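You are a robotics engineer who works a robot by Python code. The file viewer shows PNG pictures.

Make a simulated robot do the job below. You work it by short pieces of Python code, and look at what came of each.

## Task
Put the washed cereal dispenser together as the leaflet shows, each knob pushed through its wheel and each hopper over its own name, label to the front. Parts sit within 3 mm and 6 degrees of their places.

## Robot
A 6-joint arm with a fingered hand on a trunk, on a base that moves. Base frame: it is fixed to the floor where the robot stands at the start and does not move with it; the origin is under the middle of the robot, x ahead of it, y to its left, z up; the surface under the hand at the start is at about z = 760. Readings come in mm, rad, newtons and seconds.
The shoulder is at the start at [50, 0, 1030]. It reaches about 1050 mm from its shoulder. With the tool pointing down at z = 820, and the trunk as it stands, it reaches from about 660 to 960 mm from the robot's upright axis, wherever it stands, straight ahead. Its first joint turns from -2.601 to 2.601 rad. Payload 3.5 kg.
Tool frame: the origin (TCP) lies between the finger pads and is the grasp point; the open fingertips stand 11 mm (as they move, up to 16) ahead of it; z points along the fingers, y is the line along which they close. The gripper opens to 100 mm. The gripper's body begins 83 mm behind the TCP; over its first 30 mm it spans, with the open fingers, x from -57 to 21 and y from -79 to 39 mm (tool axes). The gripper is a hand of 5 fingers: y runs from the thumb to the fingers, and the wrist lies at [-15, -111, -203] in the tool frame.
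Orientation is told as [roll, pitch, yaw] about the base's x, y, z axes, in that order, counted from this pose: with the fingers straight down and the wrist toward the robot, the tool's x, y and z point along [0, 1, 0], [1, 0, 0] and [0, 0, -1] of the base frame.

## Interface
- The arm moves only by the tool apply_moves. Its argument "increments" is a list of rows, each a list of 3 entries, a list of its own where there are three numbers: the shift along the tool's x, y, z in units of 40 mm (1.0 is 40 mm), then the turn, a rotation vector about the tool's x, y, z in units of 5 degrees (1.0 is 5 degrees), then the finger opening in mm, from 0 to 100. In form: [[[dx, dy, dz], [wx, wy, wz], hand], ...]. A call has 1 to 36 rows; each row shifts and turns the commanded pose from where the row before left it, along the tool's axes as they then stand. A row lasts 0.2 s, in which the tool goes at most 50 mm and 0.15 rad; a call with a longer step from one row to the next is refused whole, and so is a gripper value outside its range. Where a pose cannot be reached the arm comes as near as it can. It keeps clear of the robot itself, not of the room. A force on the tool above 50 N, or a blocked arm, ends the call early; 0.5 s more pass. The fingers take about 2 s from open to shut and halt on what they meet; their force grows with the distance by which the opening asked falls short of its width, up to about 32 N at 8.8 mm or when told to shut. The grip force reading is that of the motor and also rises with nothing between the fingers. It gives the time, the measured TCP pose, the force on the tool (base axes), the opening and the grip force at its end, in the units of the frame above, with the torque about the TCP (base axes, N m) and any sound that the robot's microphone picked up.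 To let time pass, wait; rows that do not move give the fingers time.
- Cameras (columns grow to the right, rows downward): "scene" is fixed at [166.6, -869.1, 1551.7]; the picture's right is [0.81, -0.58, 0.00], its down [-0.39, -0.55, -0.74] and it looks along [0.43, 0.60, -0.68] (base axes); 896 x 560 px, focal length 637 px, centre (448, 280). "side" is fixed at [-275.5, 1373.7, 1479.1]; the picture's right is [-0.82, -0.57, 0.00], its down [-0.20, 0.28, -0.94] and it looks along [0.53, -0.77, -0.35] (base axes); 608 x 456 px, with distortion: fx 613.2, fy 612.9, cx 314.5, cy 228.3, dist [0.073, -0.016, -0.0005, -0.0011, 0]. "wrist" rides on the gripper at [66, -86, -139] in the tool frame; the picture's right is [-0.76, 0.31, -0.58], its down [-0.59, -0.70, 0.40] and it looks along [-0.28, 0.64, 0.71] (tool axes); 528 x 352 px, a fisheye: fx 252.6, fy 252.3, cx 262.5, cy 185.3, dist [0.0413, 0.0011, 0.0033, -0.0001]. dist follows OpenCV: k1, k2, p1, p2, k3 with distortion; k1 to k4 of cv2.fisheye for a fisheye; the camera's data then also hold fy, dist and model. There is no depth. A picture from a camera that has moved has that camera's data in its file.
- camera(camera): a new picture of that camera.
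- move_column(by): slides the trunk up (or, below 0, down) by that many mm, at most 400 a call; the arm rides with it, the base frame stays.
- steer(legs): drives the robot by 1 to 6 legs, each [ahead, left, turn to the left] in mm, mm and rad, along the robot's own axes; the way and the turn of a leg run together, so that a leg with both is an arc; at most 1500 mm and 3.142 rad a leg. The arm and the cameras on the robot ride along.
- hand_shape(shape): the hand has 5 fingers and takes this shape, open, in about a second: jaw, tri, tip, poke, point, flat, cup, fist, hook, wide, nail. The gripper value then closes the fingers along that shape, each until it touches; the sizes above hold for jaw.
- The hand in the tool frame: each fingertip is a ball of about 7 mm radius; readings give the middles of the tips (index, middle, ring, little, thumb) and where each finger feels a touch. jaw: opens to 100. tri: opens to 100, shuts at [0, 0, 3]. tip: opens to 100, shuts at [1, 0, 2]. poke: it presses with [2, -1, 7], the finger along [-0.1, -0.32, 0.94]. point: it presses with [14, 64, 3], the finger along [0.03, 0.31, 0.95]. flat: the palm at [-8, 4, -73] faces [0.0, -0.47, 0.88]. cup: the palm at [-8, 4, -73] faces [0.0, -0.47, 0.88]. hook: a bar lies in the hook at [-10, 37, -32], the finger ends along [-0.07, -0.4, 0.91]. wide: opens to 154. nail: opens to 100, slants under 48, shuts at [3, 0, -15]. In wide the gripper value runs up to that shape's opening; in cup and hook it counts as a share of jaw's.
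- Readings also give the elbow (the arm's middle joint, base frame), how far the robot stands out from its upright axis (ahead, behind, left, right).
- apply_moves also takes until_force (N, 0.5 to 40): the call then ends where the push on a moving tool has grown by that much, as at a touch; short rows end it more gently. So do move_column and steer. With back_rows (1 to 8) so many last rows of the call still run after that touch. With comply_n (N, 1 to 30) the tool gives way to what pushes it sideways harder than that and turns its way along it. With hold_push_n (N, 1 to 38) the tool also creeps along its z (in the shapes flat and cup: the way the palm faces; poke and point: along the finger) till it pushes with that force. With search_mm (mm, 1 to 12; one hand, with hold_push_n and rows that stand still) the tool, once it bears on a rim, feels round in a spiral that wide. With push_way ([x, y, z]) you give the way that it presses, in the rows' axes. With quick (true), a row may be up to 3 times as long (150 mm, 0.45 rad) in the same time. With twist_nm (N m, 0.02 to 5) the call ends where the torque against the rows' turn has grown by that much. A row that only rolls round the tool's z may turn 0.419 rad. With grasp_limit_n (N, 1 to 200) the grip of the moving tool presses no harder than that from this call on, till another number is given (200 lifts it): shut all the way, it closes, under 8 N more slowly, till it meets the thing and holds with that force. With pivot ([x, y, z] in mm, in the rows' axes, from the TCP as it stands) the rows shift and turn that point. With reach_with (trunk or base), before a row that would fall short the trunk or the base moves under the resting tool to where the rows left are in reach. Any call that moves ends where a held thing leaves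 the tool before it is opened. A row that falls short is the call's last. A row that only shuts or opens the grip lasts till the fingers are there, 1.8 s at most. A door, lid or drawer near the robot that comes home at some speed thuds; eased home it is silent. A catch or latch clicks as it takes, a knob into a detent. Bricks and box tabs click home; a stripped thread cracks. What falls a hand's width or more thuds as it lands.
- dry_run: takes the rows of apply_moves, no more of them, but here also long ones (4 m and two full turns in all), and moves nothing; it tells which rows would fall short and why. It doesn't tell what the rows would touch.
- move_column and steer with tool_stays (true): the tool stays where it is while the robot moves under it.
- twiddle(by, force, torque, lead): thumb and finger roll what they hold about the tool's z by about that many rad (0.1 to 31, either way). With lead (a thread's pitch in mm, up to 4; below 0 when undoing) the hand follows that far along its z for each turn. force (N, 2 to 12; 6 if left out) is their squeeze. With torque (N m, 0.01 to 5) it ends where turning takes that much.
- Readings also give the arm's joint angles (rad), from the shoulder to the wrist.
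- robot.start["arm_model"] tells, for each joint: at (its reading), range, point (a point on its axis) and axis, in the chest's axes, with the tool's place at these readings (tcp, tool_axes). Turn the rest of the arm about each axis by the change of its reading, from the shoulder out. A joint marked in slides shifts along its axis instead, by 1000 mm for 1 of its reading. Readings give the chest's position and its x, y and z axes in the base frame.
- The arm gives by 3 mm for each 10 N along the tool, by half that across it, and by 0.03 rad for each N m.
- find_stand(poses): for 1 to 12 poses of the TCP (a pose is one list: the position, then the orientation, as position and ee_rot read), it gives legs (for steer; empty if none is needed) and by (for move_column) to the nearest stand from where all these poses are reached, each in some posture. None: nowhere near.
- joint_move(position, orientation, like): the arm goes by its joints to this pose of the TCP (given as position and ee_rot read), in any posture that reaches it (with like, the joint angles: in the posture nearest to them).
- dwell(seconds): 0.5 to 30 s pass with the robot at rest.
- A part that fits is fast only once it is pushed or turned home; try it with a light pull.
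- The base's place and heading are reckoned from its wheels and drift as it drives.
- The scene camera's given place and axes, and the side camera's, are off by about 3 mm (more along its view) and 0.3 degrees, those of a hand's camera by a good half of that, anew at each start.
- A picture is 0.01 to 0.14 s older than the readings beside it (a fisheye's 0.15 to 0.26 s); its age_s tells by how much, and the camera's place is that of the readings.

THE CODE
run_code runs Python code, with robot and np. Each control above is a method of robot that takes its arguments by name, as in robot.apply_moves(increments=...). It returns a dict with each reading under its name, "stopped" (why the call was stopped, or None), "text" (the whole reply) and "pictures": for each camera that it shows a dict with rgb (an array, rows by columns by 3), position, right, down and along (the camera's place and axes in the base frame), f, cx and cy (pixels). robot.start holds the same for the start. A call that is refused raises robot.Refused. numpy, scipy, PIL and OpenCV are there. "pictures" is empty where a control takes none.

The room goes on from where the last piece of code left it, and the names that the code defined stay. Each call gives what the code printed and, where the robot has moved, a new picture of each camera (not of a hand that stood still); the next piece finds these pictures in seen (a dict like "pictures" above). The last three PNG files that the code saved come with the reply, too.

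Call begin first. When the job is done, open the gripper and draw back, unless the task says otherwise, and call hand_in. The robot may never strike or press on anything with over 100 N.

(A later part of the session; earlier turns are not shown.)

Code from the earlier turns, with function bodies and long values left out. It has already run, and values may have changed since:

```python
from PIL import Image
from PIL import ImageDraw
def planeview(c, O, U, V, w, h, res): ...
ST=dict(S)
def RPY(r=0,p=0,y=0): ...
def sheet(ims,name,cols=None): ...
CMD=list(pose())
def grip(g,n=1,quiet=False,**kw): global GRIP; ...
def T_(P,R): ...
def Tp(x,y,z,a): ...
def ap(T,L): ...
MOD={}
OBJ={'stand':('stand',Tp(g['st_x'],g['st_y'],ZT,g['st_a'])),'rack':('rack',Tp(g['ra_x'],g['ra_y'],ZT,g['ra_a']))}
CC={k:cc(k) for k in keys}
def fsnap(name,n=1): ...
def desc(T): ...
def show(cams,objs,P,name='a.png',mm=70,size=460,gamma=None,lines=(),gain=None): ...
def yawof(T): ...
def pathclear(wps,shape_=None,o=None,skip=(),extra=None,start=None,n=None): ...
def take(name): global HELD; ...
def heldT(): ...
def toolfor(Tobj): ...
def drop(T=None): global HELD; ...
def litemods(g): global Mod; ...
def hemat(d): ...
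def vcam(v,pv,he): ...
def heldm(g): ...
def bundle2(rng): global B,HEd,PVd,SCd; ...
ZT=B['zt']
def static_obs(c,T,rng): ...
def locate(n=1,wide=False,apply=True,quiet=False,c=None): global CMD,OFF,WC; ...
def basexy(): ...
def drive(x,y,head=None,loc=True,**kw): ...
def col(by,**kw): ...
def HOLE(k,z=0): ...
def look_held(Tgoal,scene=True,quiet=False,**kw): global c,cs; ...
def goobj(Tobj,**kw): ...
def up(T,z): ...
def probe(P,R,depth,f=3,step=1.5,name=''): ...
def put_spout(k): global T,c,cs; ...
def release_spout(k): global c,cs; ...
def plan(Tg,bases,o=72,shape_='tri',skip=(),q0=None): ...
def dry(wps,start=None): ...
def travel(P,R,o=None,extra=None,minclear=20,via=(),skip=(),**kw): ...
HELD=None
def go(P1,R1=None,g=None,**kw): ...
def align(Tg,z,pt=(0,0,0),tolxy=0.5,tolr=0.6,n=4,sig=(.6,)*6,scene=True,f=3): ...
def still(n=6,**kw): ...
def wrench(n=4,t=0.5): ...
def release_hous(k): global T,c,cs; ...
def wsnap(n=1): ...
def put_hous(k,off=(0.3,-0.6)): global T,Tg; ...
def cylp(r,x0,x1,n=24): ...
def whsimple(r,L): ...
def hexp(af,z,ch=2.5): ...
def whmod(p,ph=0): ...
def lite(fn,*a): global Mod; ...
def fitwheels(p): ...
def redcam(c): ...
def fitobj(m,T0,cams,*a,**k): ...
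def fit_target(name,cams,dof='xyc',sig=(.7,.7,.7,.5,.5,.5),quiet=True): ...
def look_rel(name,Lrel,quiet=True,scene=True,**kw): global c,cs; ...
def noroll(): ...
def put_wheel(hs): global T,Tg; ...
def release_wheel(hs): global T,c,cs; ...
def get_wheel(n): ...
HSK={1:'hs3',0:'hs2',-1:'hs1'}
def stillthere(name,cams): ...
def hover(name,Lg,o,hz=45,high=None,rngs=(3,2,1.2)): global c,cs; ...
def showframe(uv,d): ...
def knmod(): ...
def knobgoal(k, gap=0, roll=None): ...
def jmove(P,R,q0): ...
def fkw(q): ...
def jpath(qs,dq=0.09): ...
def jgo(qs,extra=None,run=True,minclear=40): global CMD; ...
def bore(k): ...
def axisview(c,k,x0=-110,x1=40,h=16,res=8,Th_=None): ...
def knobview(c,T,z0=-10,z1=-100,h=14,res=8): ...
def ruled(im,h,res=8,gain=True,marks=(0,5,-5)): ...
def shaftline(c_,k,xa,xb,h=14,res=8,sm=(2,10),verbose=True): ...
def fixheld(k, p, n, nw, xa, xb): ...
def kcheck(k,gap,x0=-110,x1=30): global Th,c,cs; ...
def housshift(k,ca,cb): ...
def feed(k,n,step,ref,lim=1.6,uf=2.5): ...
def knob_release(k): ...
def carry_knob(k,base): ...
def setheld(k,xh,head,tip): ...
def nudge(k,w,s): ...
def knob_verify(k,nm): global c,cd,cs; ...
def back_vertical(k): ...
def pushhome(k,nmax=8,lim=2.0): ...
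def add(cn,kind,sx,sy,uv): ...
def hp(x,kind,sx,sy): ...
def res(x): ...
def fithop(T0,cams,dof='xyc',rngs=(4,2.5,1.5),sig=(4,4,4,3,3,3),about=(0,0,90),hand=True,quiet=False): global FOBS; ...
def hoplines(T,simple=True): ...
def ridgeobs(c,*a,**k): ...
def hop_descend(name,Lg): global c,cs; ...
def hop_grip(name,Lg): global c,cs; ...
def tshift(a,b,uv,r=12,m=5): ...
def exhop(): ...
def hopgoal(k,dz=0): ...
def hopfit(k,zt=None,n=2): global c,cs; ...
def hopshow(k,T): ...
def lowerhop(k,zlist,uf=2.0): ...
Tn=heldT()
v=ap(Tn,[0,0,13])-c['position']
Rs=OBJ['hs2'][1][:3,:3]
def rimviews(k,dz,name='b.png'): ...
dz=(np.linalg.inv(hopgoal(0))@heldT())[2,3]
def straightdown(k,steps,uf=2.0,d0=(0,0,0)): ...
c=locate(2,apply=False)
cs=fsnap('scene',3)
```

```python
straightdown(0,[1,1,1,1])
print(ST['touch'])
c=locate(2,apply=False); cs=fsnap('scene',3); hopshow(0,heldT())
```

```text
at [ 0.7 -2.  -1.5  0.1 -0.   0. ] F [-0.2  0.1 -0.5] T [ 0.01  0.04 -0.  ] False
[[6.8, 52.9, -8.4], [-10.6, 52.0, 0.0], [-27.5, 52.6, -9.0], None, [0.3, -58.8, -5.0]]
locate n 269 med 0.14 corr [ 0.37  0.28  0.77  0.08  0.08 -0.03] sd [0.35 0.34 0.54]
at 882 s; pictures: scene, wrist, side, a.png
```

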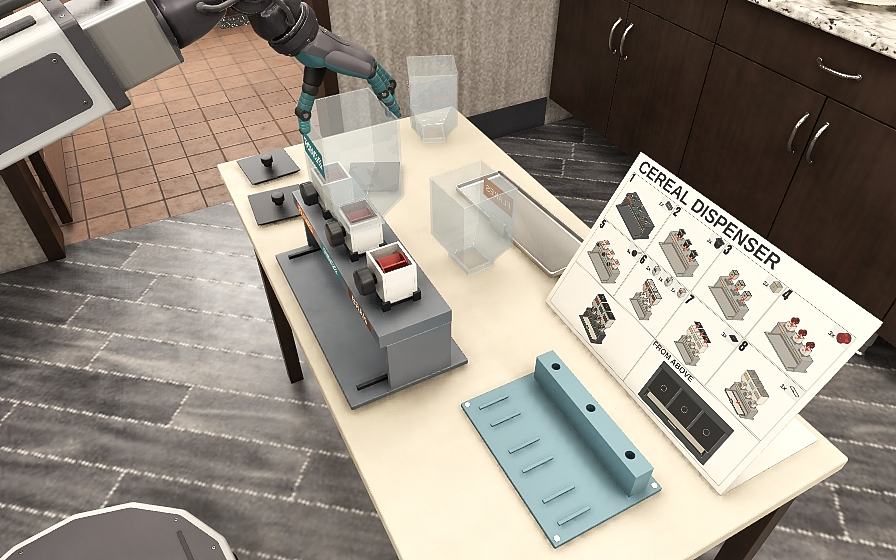

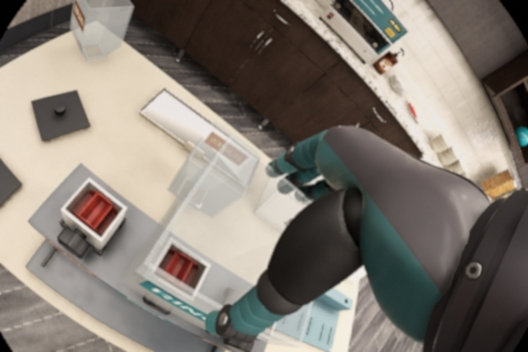

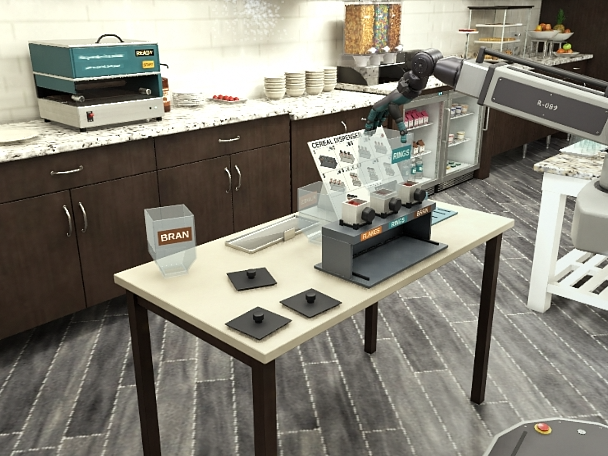

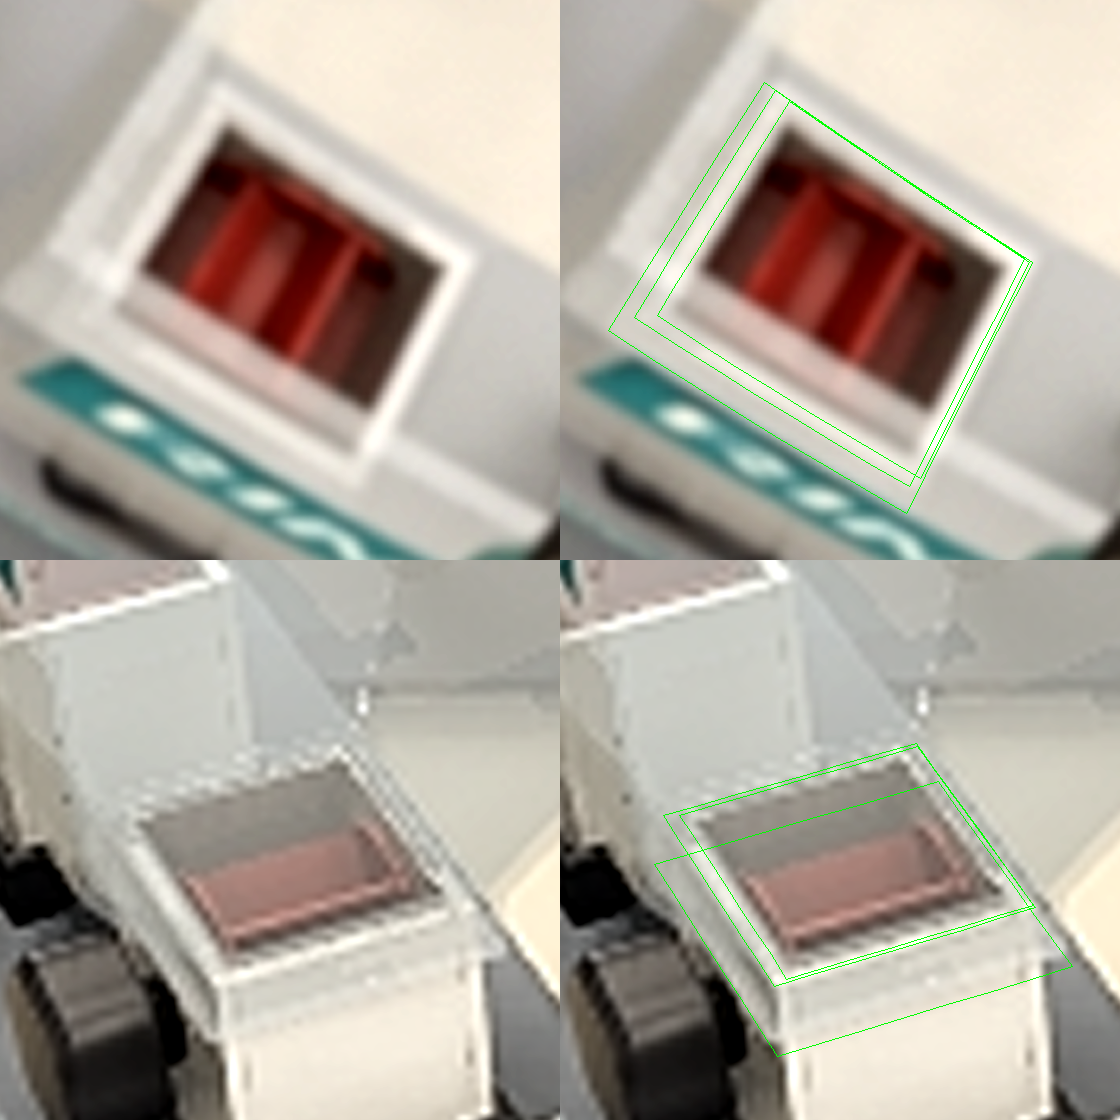

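```python
def hop_release(k):
    global c,cs
    nm=HELD[0]; drop(hopgoal(k))
    grip(112,n=2,quiet=True); r=grip(130,n=2); assert 'touch' not in r
    r=go(CMD[0]+[0,0,25],step=6,until_force=2.5,quiet=True); print(r['stopped'])
    r=go(CMD[0]+[0,0,25],step=10,quiet=True)
    c=locate(2); cs=fsnap('scene',3); T=fithop(hopgoal(k),[c,cs],'xyzabc',about=(0,0,13)); print('in goal frame',desc(np.linalg.inv(hopgoal(k))@T))
    cd=fsnap('side',3)
    show([c,cs,cd],[],ap(T,[0,0,70]),'a.png',mm=130,size=600,lines=hoplines(hopgoal(k)),gain=True); return T
go(CMD[0]+[0,0,-0.7],step=1,quiet=True); print(wrench())
T=hop_release(0)
```

```text
(array([0.65, 0.95, 2.28]), array([-0.01,  0.04, -0.01]))
stop None | p [520.7, -140.2, 1125.9] rpy [ 0.2 -0.2 -6.8] | F [-1.4, 0.5, 0.3] T [-0.05, -0.01, 0.01] | open 130.2 gf 0.0 | q [0.0, 1.798, 0.0, 0.049, -0.086, -1.155, 0.147] | t 887.3
   tips [[7.1, 70.0, -10.6], [-10.9, 71.8, -6.6], [-26.6, 72.7, -8.8], [-43.8, 68.0, -31.6], [-0.4, -74.2, -3.7]]
None
locate n 270 med 0.15 corr [ 0.12  0.14  0.68  0.04 -0.03  0.03] sd [0.43 0.42 0.54]
hop d [-0.76 -0.89  0.39  0.31  0.34  0.3 ] sd [0.22 0.24 0.17 0.09 0.08 0.15] [('wrist', 139, 0.24), ('scene', 111, 0.24), ('scene', 51, 0.22)]
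in goal frame [-0.71 -0.93  0.39  0.26  0.38  0.3 ]
at 890 s; pictures: scene, wrist, side, a.png
```

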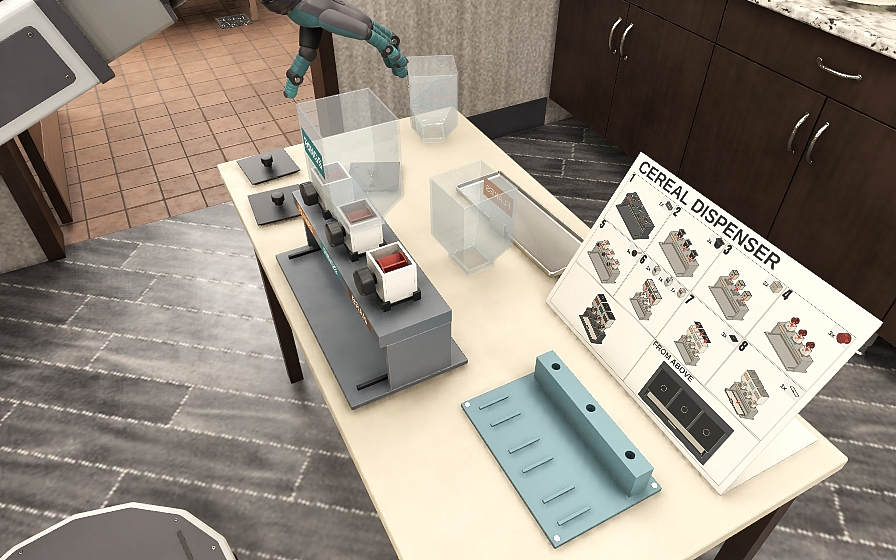

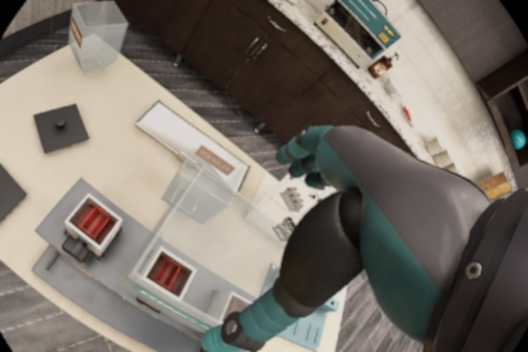

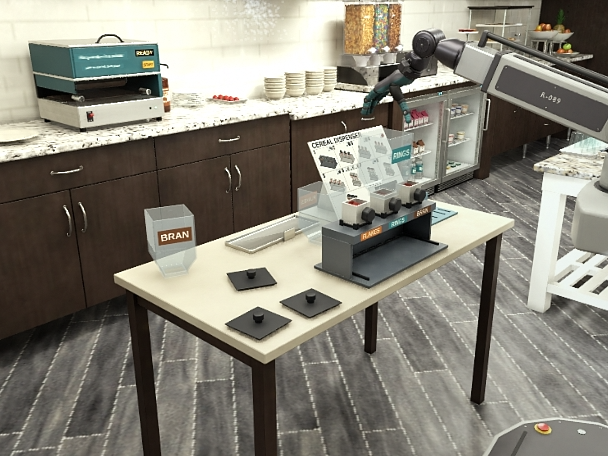

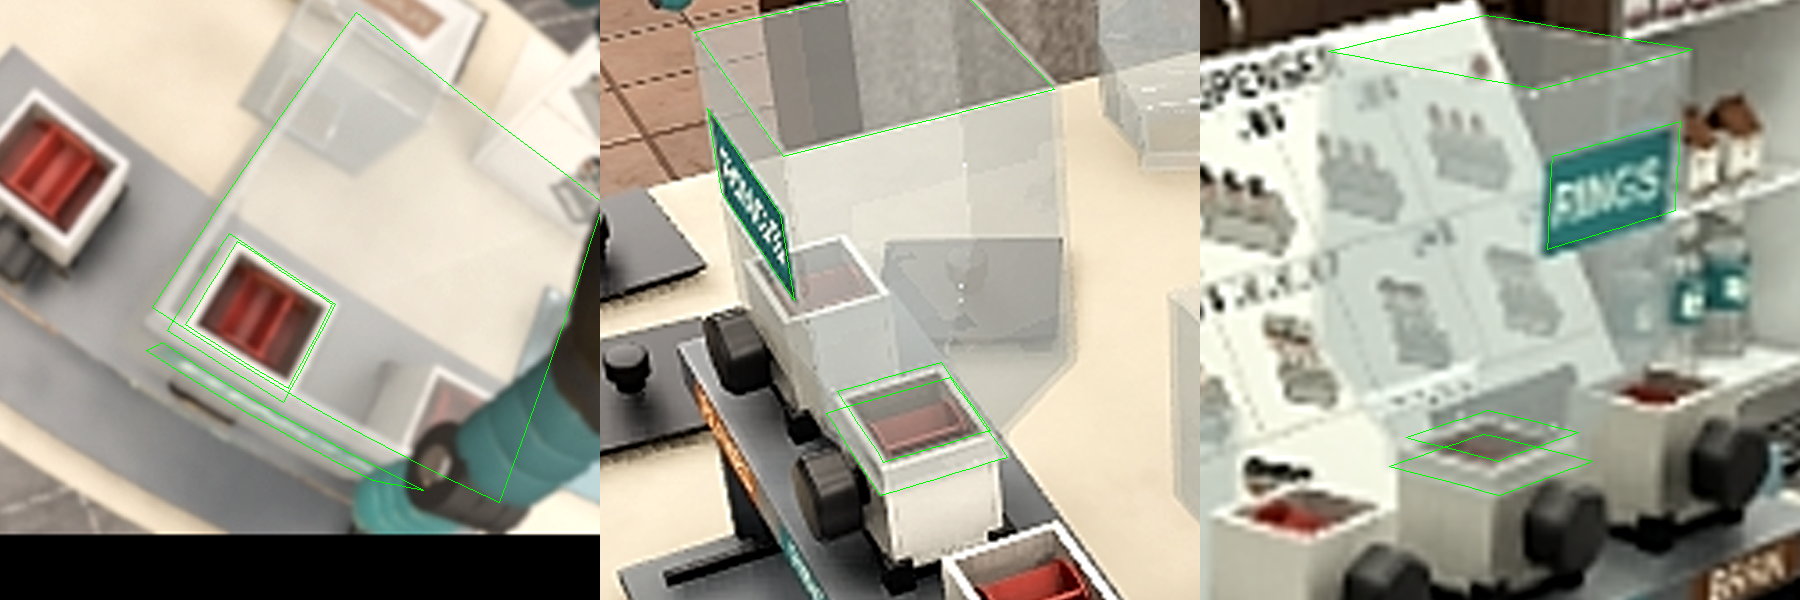

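```python
OBJ['hopr']=('hop',hopgoal(0)@Tp(-0.3,-0.8,0,0))
print(ST['stands out'], ap(OBJ['table'][1],MOD['table'].pts[0]).round())
LH=T_([0,0,164.8],RPY())@T_([3,1.5,0],np.eye(3))
LF=T_([0,0,164.8],RPY(0,0,90))@T_([3,1.5,0],np.eye(3))   # lateral grip
Tf=OBJ['hopf'][1]; print(desc(Tf@LF))
Ttmp=Tp(715,365,ZT,-55)
for b in [(-70,200),(-40,250),(-20,300)]:
    print('base',b)
    for nm,Tg in[('pick',Tf@LF),('pick+60',up(Tf@LF,60)),('tmp',Ttmp@LF),('regrip',Ttmp@LH),('place',hopgoal(1)@LH),('place+40',hopgoal(1,40)@LH)]:
        print(nm,end=' '); plan(Tg,[b],o=130,shape_='wide',skip=['hopf'])
```

```text
[758.0, 345.0, 314.0, 319.0] [[ 306. -711.  760.]
 [ 920. -796.  760.]
 [1084.  391.  760.]
 [ 471.  476.  760.]
 [ 306. -711.  730.]
 [ 920. -796.  730.]
 [1084.  391.  730.]
 [ 471.  476.  730.]]
[ 742.7  -145.9   925.25  180.      0.     -3.37]
base (-70, 200)
pick (-70, 200) [ 0.3   1.47  0.    0.31 -0.64 -1.35  1.44] True [(36.5, 'hopr', [-141, -142, -216]), (115.9, 'hs3', [-178, -151, -220])]
pick+60 (-70, 200) [ 0.3   1.55  0.    0.31 -0.63 -1.41  1.39] True [(50.4, 'hopr', [-141, -142, -206]), (152.0, 'stand', [-43, 72, -17])]
tmp (-70, 200) [-0.14  1.45  0.    0.18  0.36 -0.89 -0.62] True [(109.5, 'hopb', [-28, 72, 4]), (151.3, 'li1', [0, -72, 3])]
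regrip (-70, 200) [-0.36  1.46  0.    0.23 -0.64 -1.33  1.44] True [(103.3, 'hopb', [6, 73, 4]), (138.6, 'li3', [-28, 73, 4])]
place (-70, 200) [ 0.43  1.8   0.    0.03  0.18 -1.18 -0.29] True [(26.5, 'hopr', [-43, 72, -22]), (150.8, 'hs3', [0, -72, 3])]
place+40 (-70, 200) [ 0.43  1.88  0.    0.04  0.17 -1.26 -0.28] True [(44.8, 'hopr', [-28, 72, 4]), (189.5, 'hs3', [0, -72, 3])]
base (-40, 250)
pick (-40, 250) [ 0.37  1.47  0.    0.3  -0.64 -1.3   1.38] True [(45.9, 'hopr', [-138, -151, -216]), (116.8, 'hs3', [-174, -163, -220])]
pick+60 (-40, 250) [ 0.37  1.55  0.    0.3  -0.62 -1.36  1.33] True [(58.8, 'hopr', [-139, -151, -206]), (152.0, 'stand', [-43, 72, -17])]
tmp (-40, 250) [-0.07  1.44  0.    0.15  0.4  -0.91 -0.71] True [(109.5, 'hopb', [-28, 72, 4]), (151.3, 'li1', [0, -72, 3])]
regrip (-40, 250) [-0.3   1.45  0.    0.19 -0.64 -1.29  1.4 ] True [(103.3, 'hopb', [6, 73, 4]), (138.6, 'li3', [-28, 73, 4])]
place (-40, 250) [ 0.55  1.8   0.    0.03  0.25 -1.21 -0.41] True [(26.5, 'hopr', [-43, 72, -22]), (150.8, 'hs3', [0, -72, 3])]
place+40 (-40, 250) [ 0.55  1.88  0.    0.04  0.24 -1.28 -0.39] True [(44.8, 'hopr', [-28, 72, 4]), (189.5, 'hs3', [0, -72, 3])]
base (-20, 300)
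pick (-20, 300) [ 0.44  1.47  0.    0.3  -0.63 -1.26  1.32] True [(54.8, 'hopr', [-135, -159, -216]), (118.2, 'hs3', [-170, -174, -220])]
pick+60 (-20, 300) [ 0.44  1.55  0.    0.3  -0.61 -1.32  1.27] True [(66.8, 'hopr', [-135, -160, -206]), (152.0, 'stand', [-43, 72, -17])]
tmp (-20, 300) [ 0.01  1.44  0.    0.13  0.45 -0.94 -0.8 ] True [(109.5, 'hopb', [-28, 72, 4]), (151.3, 'li1', [0, -72, 3])]
regrip (-20, 300) [-0.24  1.44  0.    0.15 -0.63 -1.25  1.34] True [(103.3, 'hopb', [6, 73, 4]), (138.6, 'li3', [-28, 73, 4])]
place (-20, 300) [ 0.66  1.8   0.    0.04  0.31 -1.23 -0.52] True [(26.5, 'hopr', [-43, 72, -22]), (150.8, 'hs3', [0, -72, 3])]
place+40 (-20, 300) [ 0.66  1.87  0.    0.05  0.3  -1.3  -0.5 ] True [(44.8, 'hopr', [-28, 72, 4]), (189.5, 'hs3', [0, -72, 3])]
at 890 s; pictures: none, as the robot has not moved
```

```python
go(CMD[0]+[0,0,55],step=20,quiet=True)
drive(-10,310)
Tg=OBJ['hopf'][1]@LF; Pg,R=Tg[:3,3],Tg[:3,:3]
via=[(np.array([740,120,1150.]),RPY(0,0,-60)),(np.array([760,-60,1060.]),R)]
print(pathclear(via+[(Pg+[0,0,65],R)],o=130))
travel(Pg+[0,0,65],R,o=130,via=via,minclear=30)
c=locate(2); cs=fsnap('scene',3); T=fithop(OBJ['hopf'][1],[c,cs],'xyc'); OBJ['hopf']=('hop',T); print(desc(T))
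show([c,cs],[],ap(T,[0,0,110]),'a.png',mm=120,size=650,lines=hoplines(T),gain=True)
```

```text
stop None | p [662.5, 325.4, 1230.1] rpy [ 0.3 -0.2 -6.6] | F [0.2, 0.7, 0.3] T [-0.03, -0.05, 0.02] | open 130.2 gf 0.0 | q [0.002, 1.981, 0.0, 0.082, -0.079, -1.337, 0.127] | t 894.3
   base [-10.57 314.57   1.2 ]
locate n 253 med 0.15 corr [-0.63  5.52 -0.41 -0.06  0.01 -0.24] sd [1.1  1.17 0.6 ]
   OFF [ 0.83 12.18  0.    0.    0.   -0.3 ] base [-11.95 322.75   0.92]
(42.0, 'hopf', [0, -73, 3], array([ 743., -146.,  990.]))
locate n 43 med 0.4 corr [ 1.85 -1.1  -0.25  0.25 -0.36  0.16] sd [0.9  1.   0.65]
hop d [-0.92 -0.63  0.    0.    0.    0.46] sd [0.18 0.14 0.28] [('wrist', 120, 0.46), ('scene', 43, 0.24), ('scene', 34, 0.53)]
[ 738.88 -144.86  760.45    0.      0.    177.08]
at 901 s; pictures: scene, wrist, side, a.png
```

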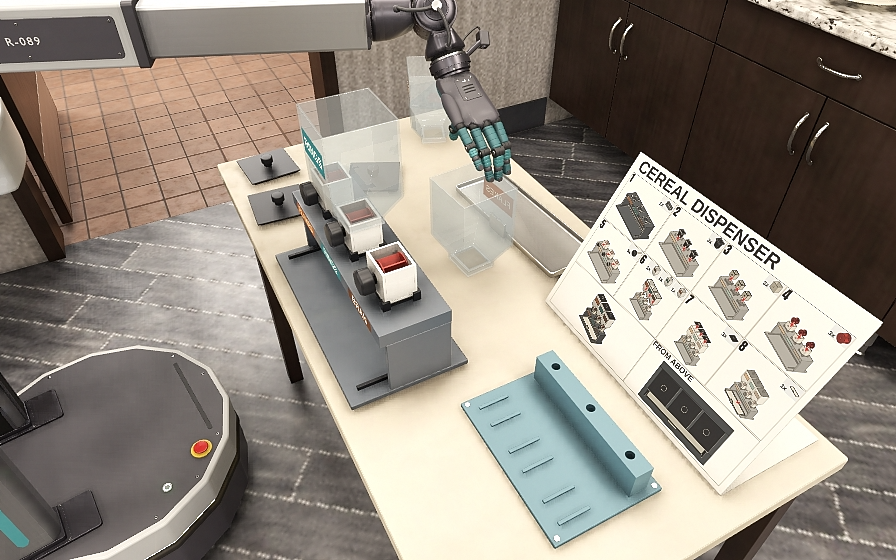

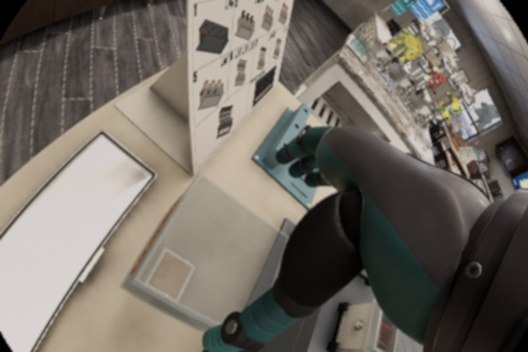

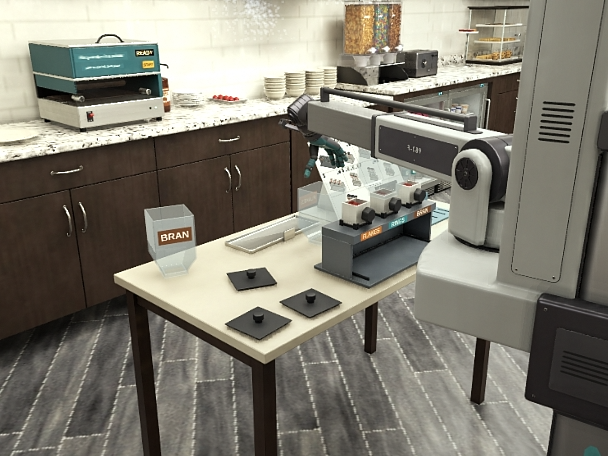

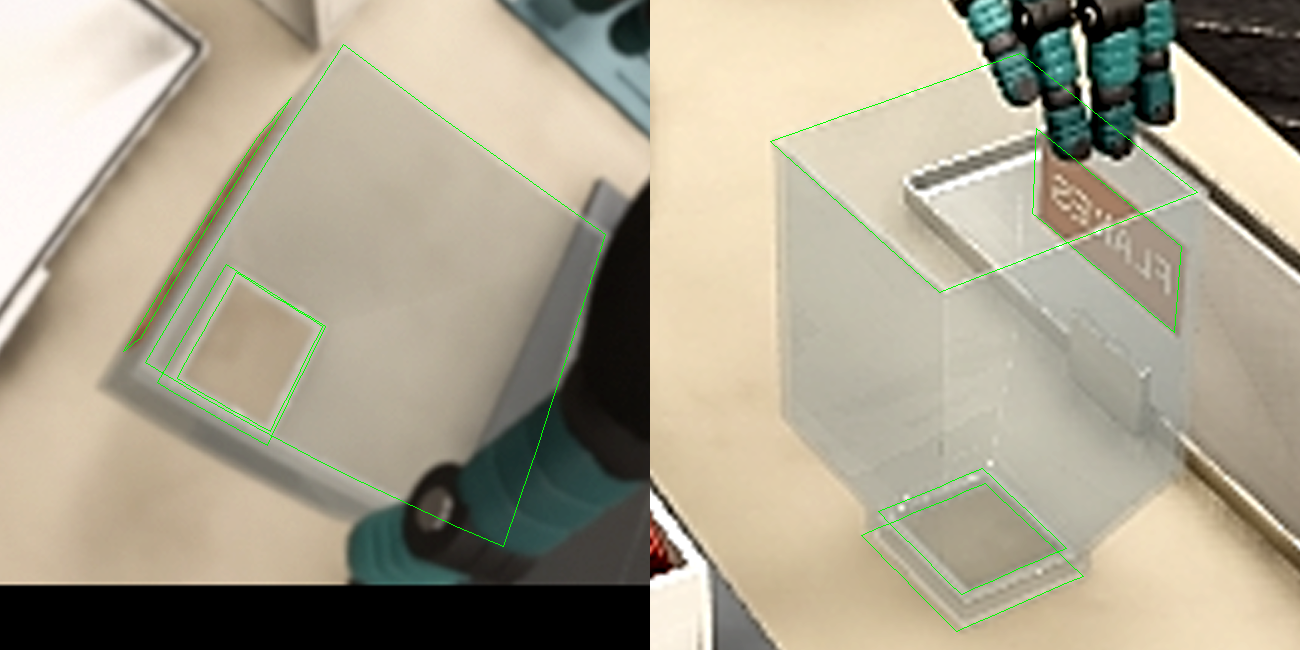

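```python
CC['tr1']=c
ok=hop_descend('hopf',LF); print(ok, ST.get('touch')); CC['tr2']=c
assert ok and not ST.get('touch')
T=fithop(OBJ['hopf'][1],[c],'xyc'); OBJ['hopf']=('hop',T)
hop_grip('hopf',LF)
```

```text
clear (62.0, 'hopr', [-133, -165, -211], array([ 742., -147.,  957.]))
locate n 33 med 0.38 corr [ 1.5   0.36 -0.45 -0.09 -0.04 -0.22] sd [0.88 1.09 0.65]
hop d [0.75 0.43 0.   0.   0.   0.99] sd [0.15 0.13 0.25] [('wrist', 100, 0.27), ('scene', 26, 0.36), ('scene', 18, 0.74)]
tool err [ 0.71 -0.11 31.55 -0.09 -0.04 -1.21]
clear (58.1, 'hopr', [-132, -167, -216], array([ 743., -146.,  925.]))
locate n 28 med 0.22 corr [-0.27  0.22  0.4   0.02 -0.02 -0.16] sd [0.86 1.16 0.64]
hop d [ 0.06 -0.23  0.    0.    0.   -0.56] sd [0.14 0.13 0.24] [('wrist', 113, 0.28), ('scene', 31, 0.25), ('scene', 13, 0.74)]
tool err [-0.31  0.49  0.4   0.02 -0.02  0.4 ]
True None
hop d [-0.1   0.06  0.    0.    0.   -0.1 ] sd [0.15 0.13 0.26] [('wrist', 113, 0.25)]
stop stopped in row 1: the held thing left the tool; the commanded pose is now the measured one | p [738.3, -154.7, 924.5] rpy [ -0.2  -0.1 -92. ] | F [-0.6, 0.0, 0.1] T [0.0, -0.04, 0.0] | open 118.3 gf 0.1 | q [0.494, 1.468, 0.0, 0.302, -0.621, -1.229, 1.272] | t 907.9
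    stopped in row 1: the held thing left the tool; the commanded pose is now the measured one
   tips [[5.8, 64.4, -4.2], [-11.3, 65.5, -1.4], [-27.9, 66.9, -4.3], [-43.7, 61.7, -25.9], [-1.1, -67.2, -2.0]]
stop None | p [738.5, -153.0, 927.4] rpy [ -0.1  -0.2 -91.9] | F [-0.5, 1.6, 3.7] T [-0.01, -0.03, 0.02] | open 108.3 gf 15.1 | q [0.494, 1.468, 0.0, 0.302, -0.621, -1.229, 1.274] | t 909.0
    touch: [[7.0, 54.1, -12.7], [-11.1, 53.3, -13.5], [-28.0, 52.9, -13.2], -, [1.6, -57.1, -1.4]]
   tips [[6.0, 61.2, -3.6], [-11.3, 58.6, 1.9], [-27.9, 62.7, -2.0], [-44.4, 52.4, -20.4], [1.1, -61.9, 1.4]]
stop None | p [738.2, -154.4, 941.0] rpy [ -0.2  -0.1 -91.9] | F [-0.7, 0.0, -3.3] T [-0.01, -0.01, 0.01] | open 104.7 gf 14.8 | q [0.494, 1.487, 0.0, 0.3, -0.616, -1.244, 1.262] | t 910.3
    touch: [[7.0, 53.2, -12.3], [-10.7, 52.7, -11.6], [-27.8, 53.7, -12.6], -, [0.6, -56.0, -1.1]]
    err [-0.1   0.3   1.5  -0.06  0.06  0.06]
(array([ 0.1 , -0.45, -2.47]), array([ 0.  , -0.02, -0.01]))
locate n 34 med 0.2 corr [ 2.01  0.94  0.71  0.04 -0.21  0.11] sd [0.85 1.11 0.64]
hop d [-1.27 -1.4  -4.52  0.15  0.29 -0.8 ] sd [0.2  0.22 0.45 0.1  0.11 0.36] [('wrist', 99, 0.19), ('scene', 22, 0.29), ('scene', 15, 0.93)]
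[ 740.07 -144.54  771.65   -0.18   -0.09  176.72]
[[ -1.    -0.02   0.    -3.01]
 [ -0.02   1.     0.    -0.43]
 [ -0.     0.    -1.   168.56]
 [  0.     0.     0.     1.  ]]
at 913 s; pictures: scene, wrist, side, a.png
```

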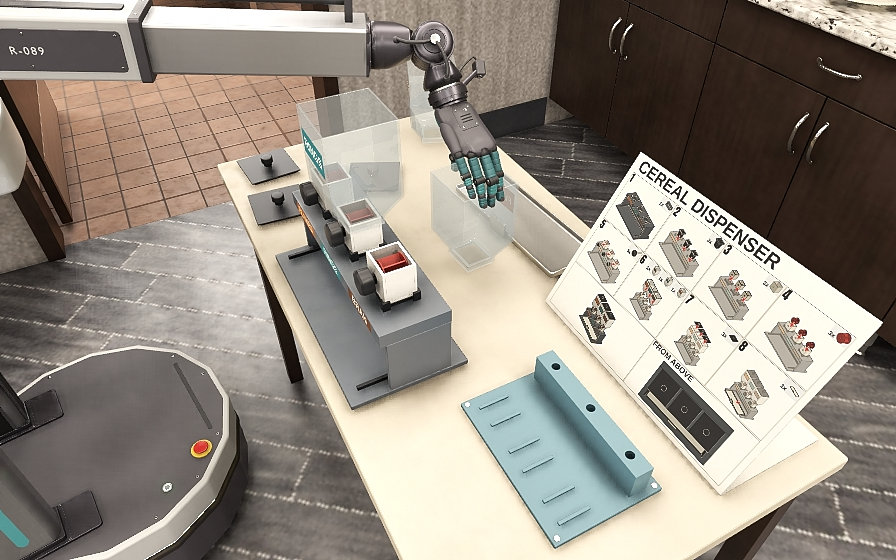

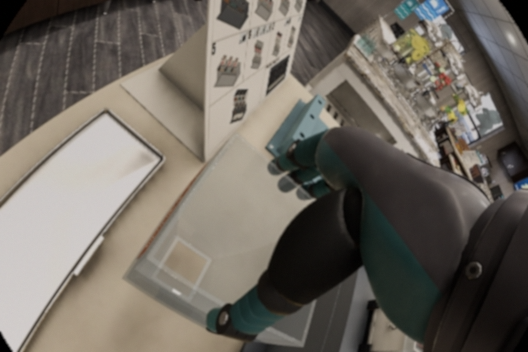

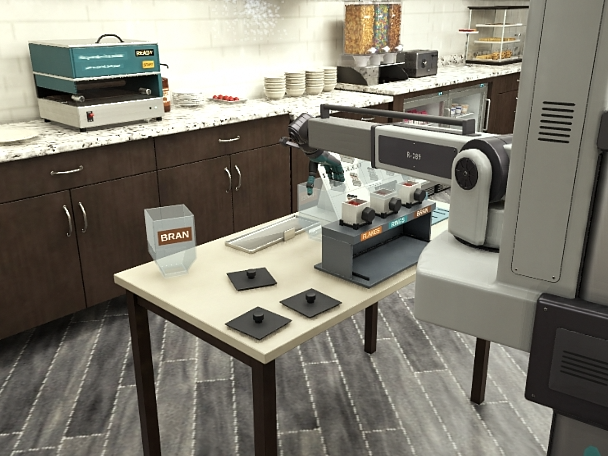

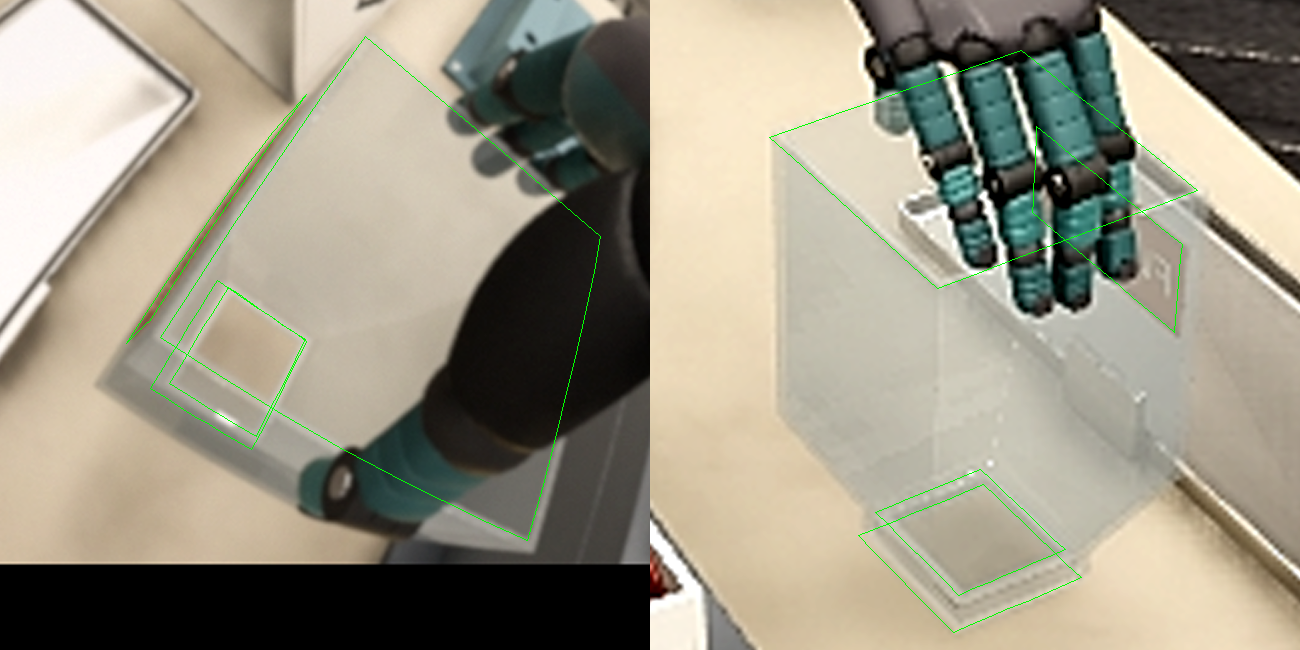

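```python
CC['tr3']=c
exh=exhop()
Ttmp=Tp(715,365,ZT,-55)
P,R=toolfor(up(Ttmp,55)); zc=P[2]
via=[(np.r_[CMD[0][:2],zc],CMD[1]),(np.array([745,120,zc]),CMD[1]),(np.array([730,260,zc]),RPY(0,0,-30))]
print(pathclear(via+[(P,R)],o=110,extra=exh,skip=['table']))
for Pv,Rv in via+[(P,R)]:
    r=go(Pv,Rv,step=14,quiet=True); print([t and t[2] for t in r['touch']])
c=locate(); cs=fsnap('scene',2); T=fithop(heldT(),[c,cs],'xyzabc',about=(0,0,166),sig=(3,3,1,1,1,2)); print(desc(T))
show([c,cs],[],ap(T,[0,0,80]),'a.png',mm=140,size=650,lines=hoplines(T),gain=True)
```

```text
(20.9, 'li3', [-10, 23, 159], array([733., 230., 984.]))
[-12.2, -12.8, -12.0, None, -0.6]
[-11.8, -12.2, -11.8, None, -2.1]
[-11.3, -10.7, -10.9, None, -2.5]
[-11.4, -11.5, -10.9, None, -1.4]
locate n 95 med 0.19 corr [-1.05 -2.16 -1.89 -0.25 -0.   -0.08] sd [0.55 0.64 0.58]
hop d [-0.54 -0.86  0.89 -0.11  0.05 -0.69] sd [0.13 0.09 0.27 0.07 0.08 0.15] [('wrist', 135, 0.02), ('scene', 40, 0.24), ('scene', 17, 0.69)]
[713.24 360.9  814.47  -0.25  -0.27 -55.77]
at 925 s; pictures: scene, wrist, side, a.png
```

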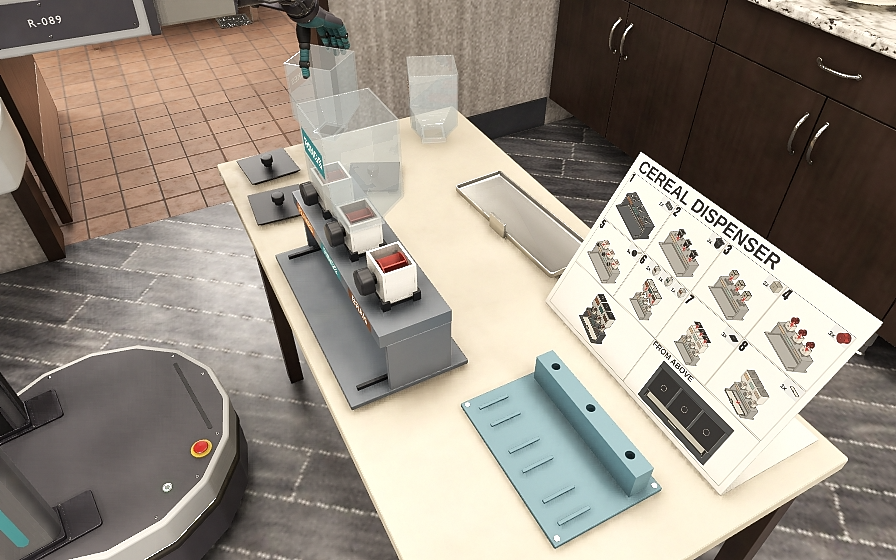

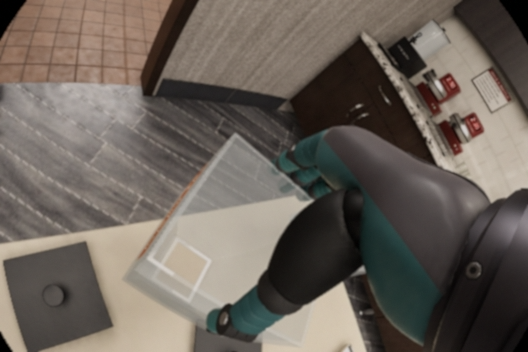

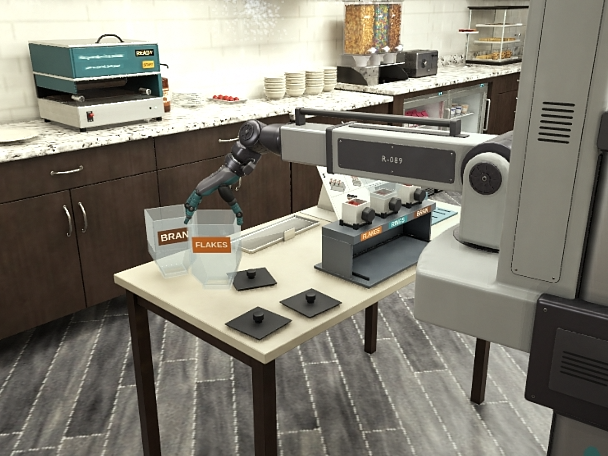

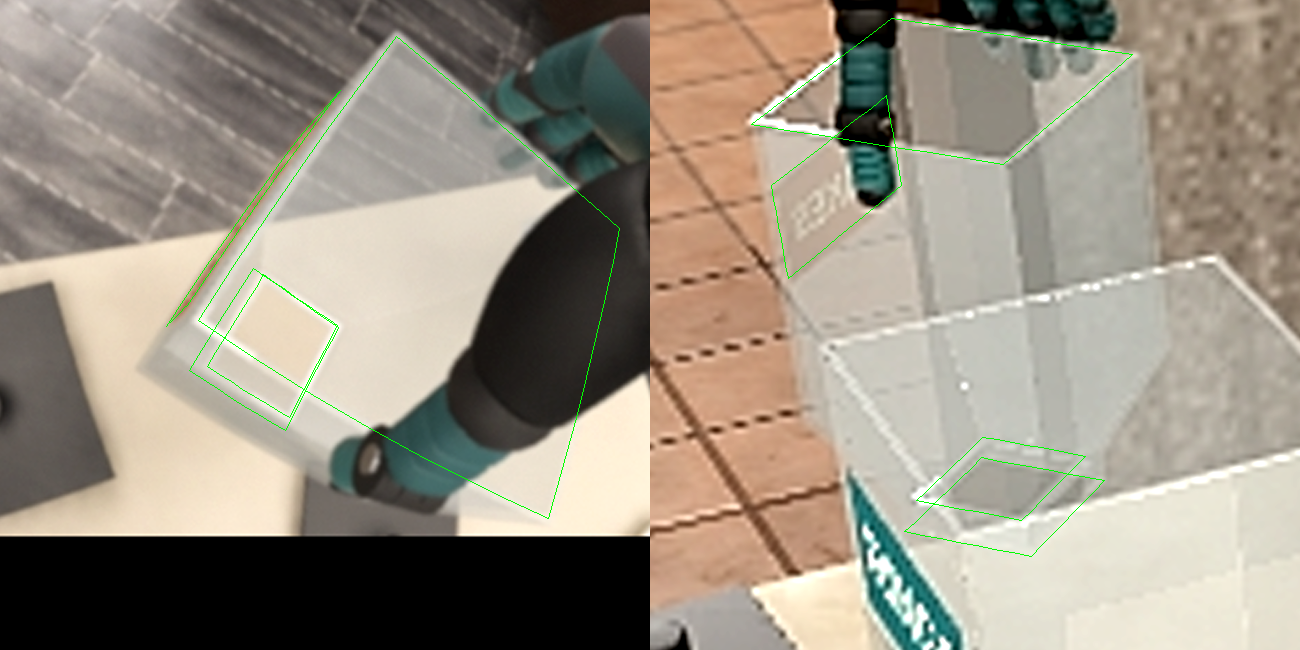

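```python
HELD[2]=np.linalg.inv(T_(*CMD))@T
Ttmp=Tp(712,354,ZT,-55)
r=goobj(up(Ttmp,12),step=10,quiet=True)
r=goobj(up(Ttmp,5),step=3,until_force=2.5,quiet=True)
for i in range(8):
    F=wrench()[0]; print(round(heldT()[2,3]-ZT,1),F.round(1))
    if F[2]>-0.6: break
    r=go(CMD[0]+[0,0,-1.2],step=1.2,quiet=True)
assert F[2]>-0.6
T=heldT(); drop(Tp(T[0,3],T[1,3],ZT,yawof(T)))
grip(112,n=2,quiet=True); r=grip(130,n=2); assert 'touch' not in r
r=go(CMD[0]+[0,0,25],step=6,until_force=2.5,quiet=True); print(r['stopped'])
r=go(CMD[0]+[0,0,35],step=10,quiet=True)
c=locate(); cs=fsnap('scene',2); T=fithop(OBJ['hopf'][1],[c,cs],'xyc'); OBJ['hopf']=('hop',T); print(desc(T))
Tg=T@LH; travel(Tg[:3,3]+[0,0,60],Tg[:3,:3],o=130,minclear=20)
c=locate(2); cs=fsnap('scene',3); T=fithop(OBJ['hopf'][1],[c,cs],'xyc'); OBJ['hopf']=('hop',T); print(desc(T))
show([c,cs],[],ap(T,[0,0,110]),'a.png',mm=120,size=650,lines=hoplines(T),gain=True)
```

```text
5.0 [-0.1 -0.1 -2.3]
3.8 [ 0.  -0.1 -2.5]
2.6 [-0.1 -0.4 -2.4]
1.4 [ 0.   0.2 -2.4]
0.2 [ 0.  0. -2.]
-1.0 [-1.1  0.4  1.7]
stop None | p [707.1, 348.7, 927.6] rpy [ 0.5 -0.1 37.4] | F [-0.3, -0.6, 0.3] T [-0.02, 0.0, -0.01] | open 129.7 gf 0.1 | q [0.098, 1.443, 0.0, 0.12, 0.504, -0.997, -0.906] | t 946.7
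   tips [[6.8, 71.0, -9.5], [-11.2, 72.0, -6.5], [-28.4, 71.7, -8.2], [-44.5, 67.2, -31.1], [-0.7, -73.8, -3.5]]
None
locate n 129 med 0.22 corr [-1.05 -1.25  0.23 -0.11  0.36  0.02] sd [0.56 0.58 0.58]
hop d [-1.97 -1.94  0.    0.    0.    0.13] sd [0.11 0.11 0.18] [('wrist', 154, 0.24), ('scene', 46, 0.25), ('scene', 20, 0.95)]
[710.03 352.06 760.45   0.     0.   -54.87]
locate n 50 med 0.09 corr [ 0.89  1.84  0.83  0.07 -0.24 -0.3 ] sd [0.85 0.92 0.62]
hop d [-0.14 -0.02  0.    0.    0.   -1.04] sd [0.18 0.15 0.32] [('wrist', 123, 0.26), ('scene', 46, 0.24), ('scene', 23, 0.64)]
[709.89 352.04 760.45   0.     0.   -55.91]
at 954 s; pictures: scene, wrist, side, a.png
```

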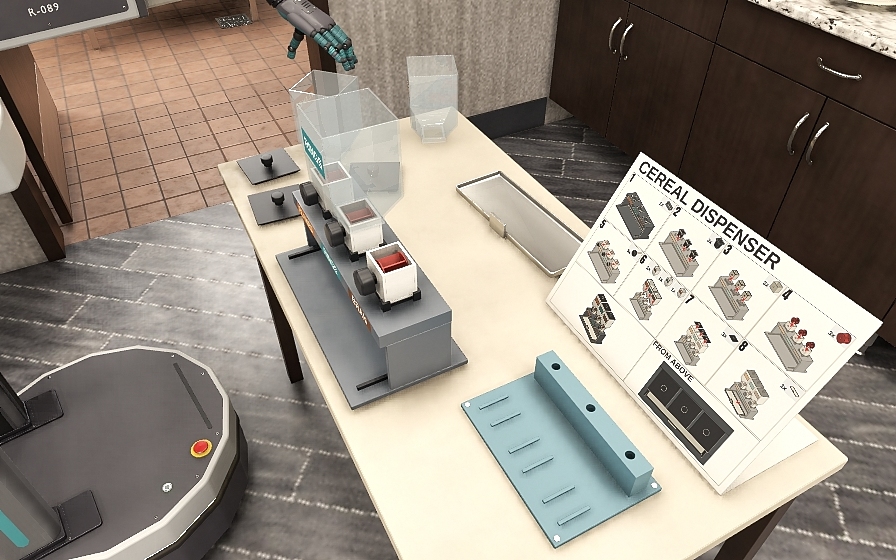

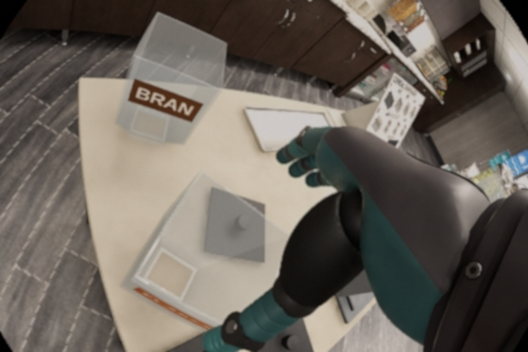

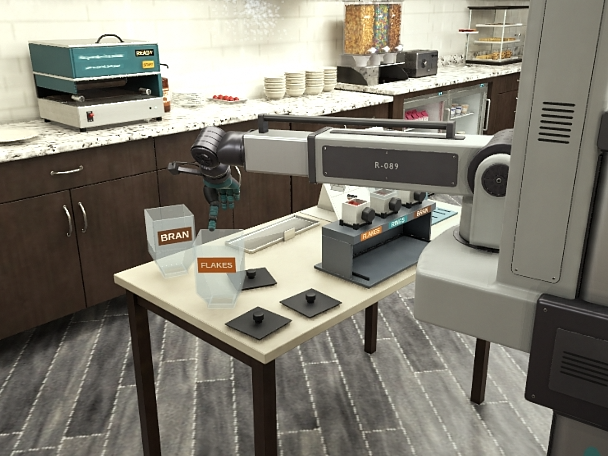

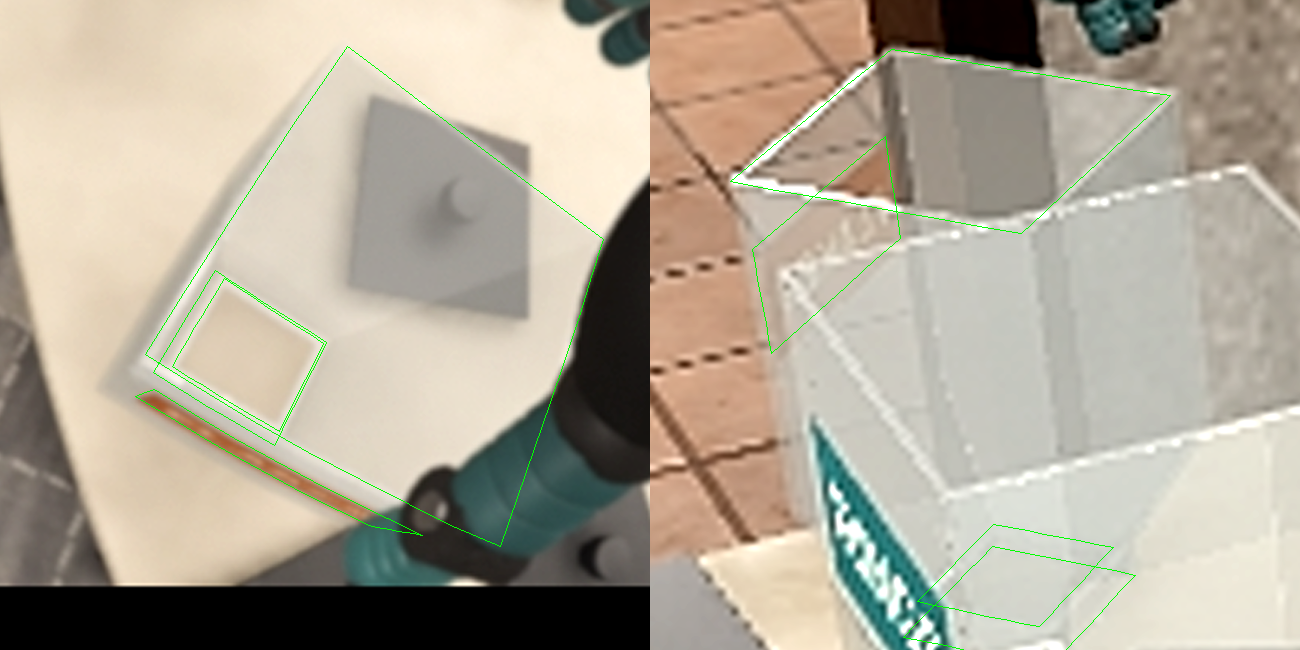

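```python
CC['br2']=c
def hop_grip(name,Lg):
    global c,cs
    Tg=OBJ[name][1]@Lg; go(Tg[:3,3],Tg[:3,:3],step=3,quiet=True)
    grip(124,n=1,quiet=True); r=grip(98,n=2,grasp_limit_n=15); take(name)
    assert 'touch' in r
    r=go(CMD[0]+[0,0,15],step=4); print(wrench())
    c=locate(); cs=fsnap('scene',2); T0=heldT(); T0[2,3]-=3.5
    T=fithop(T0,[c,cs],'xyzabc',about=(0,0,166),sig=(3,3,1,1,1,2)); HELD[2]=np.linalg.inv(T_(*CMD))@T
    print(desc(T)); print(HELD[2].round(3))
    show([c,cs],[],ap(T,[0,0,110]),'a.png',mm=120,size=650,lines=hoplines(T),gain=True)
ok=hop_descend('hopf',LH); print(ok, ST.get('touch'))
assert ok and not ST.get('touch')
T=fithop(OBJ['hopf'][1],[c],'xyc'); OBJ['hopf']=('hop',T)
hop_grip('hopf',LH)
```

```text
clear (114.2, 'hopb', [6, 72, 4], array([713., 352., 957.]))
locate n 39 med 0.08 corr [ 0.38 -1.25  0.3   0.25  0.1   0.18] sd [0.91 1.06 0.62]
hop d [ 0.05 -0.7   0.    0.    0.    0.25] sd [0.16 0.11 0.24] [('wrist', 124, 0.25), ('scene', 30, 0.25), ('scene', 21, 0.5)]
tool err [ 0.33 -0.57 32.3   0.25  0.1  -0.07]
clear (102.6, 'hopb', [6, 73, 4], array([713., 352., 925.]))
locate n 32 med 0.04 corr [-0.14  0.68  1.06 -0.05 -0.28 -0.05] sd [1.05 1.14 0.66]
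hop d [-0.74 -0.28  0.    0.    0.    0.28] sd [0.15 0.11 0.25] [('wrist', 106, 0.17), ('scene', 28, 0.22), ('scene', 25, 0.75)]
tool err [ 0.6   0.94  1.06 -0.05 -0.28 -0.33]
True None
hop d [-0.   -0.    0.    0.    0.    0.05] sd [0.15 0.12 0.26] [('wrist', 106, 0.2)]
stop None | p [708.3, 344.7, 925.0] rpy [ -0.1   0.2 -54.8] | F [-1.5, 0.5, 2.9] T [0.21, 0.05, 0.03] | open 114.9 gf 15.1 | q [-0.164, 1.44, 0.0, 0.133, -0.62, -1.211, 1.299] | t 961.0
    touch: [[7.2, 51.7, -14.9], -, [-28.5, 52.2, -15.2], -, [0.0, -57.2, -6.5]]
   tips [[5.7, 60.5, -4.0], [-11.2, 59.9, 0.7], [-27.8, 62.5, -1.9], [-44.3, 55.8, -22.5], [1.6, -63.1, -0.9]]
stop None | p [707.0, 343.3, 938.4] rpy [ -0.1   0.1 -54.9] | F [0.0, 0.7, -2.8] T [0.0, -0.04, 0.03] | open 108.1 gf 15.3 | q [-0.164, 1.461, 0.0, 0.131, -0.616, -1.23, 1.286] | t 962.3
    touch: [[7.4, 53.2, -12.9], [-11.0, 52.1, -14.3], [-27.9, 52.0, -14.1], -, [-0.2, -57.0, -3.9]]
    err [-1.18 -0.17 -1.85  0.03  0.16  0.12]
(array([ 0.3 , -0.05, -2.6 ]), array([ 0.  , -0.02, -0.01]))
locate n 32 med 0.06 corr [-0.38 -0.43 -1.41  0.09  0.07  0.01] sd [1.03 1.2  0.66]
hop d [ 0.18  0.33  1.15 -1.45  1.61 -1.61] sd [0.26 0.14 0.37 0.09 0.13 0.34] [('wrist', 95, 0.15), ('scene', 24, 0.26), ('scene', 29, 0.66)]
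[704.07 347.12 771.82  -2.15  -0.18 -56.92]
[[ -0.03   1.     0.04  -8.88]
 [  1.     0.03  -0.    -0.95]
 [ -0.01   0.04  -1.   167.03]
 [  0.     0.     0.     1.  ]]
at 965 s; pictures: scene, wrist, side, a.png
```

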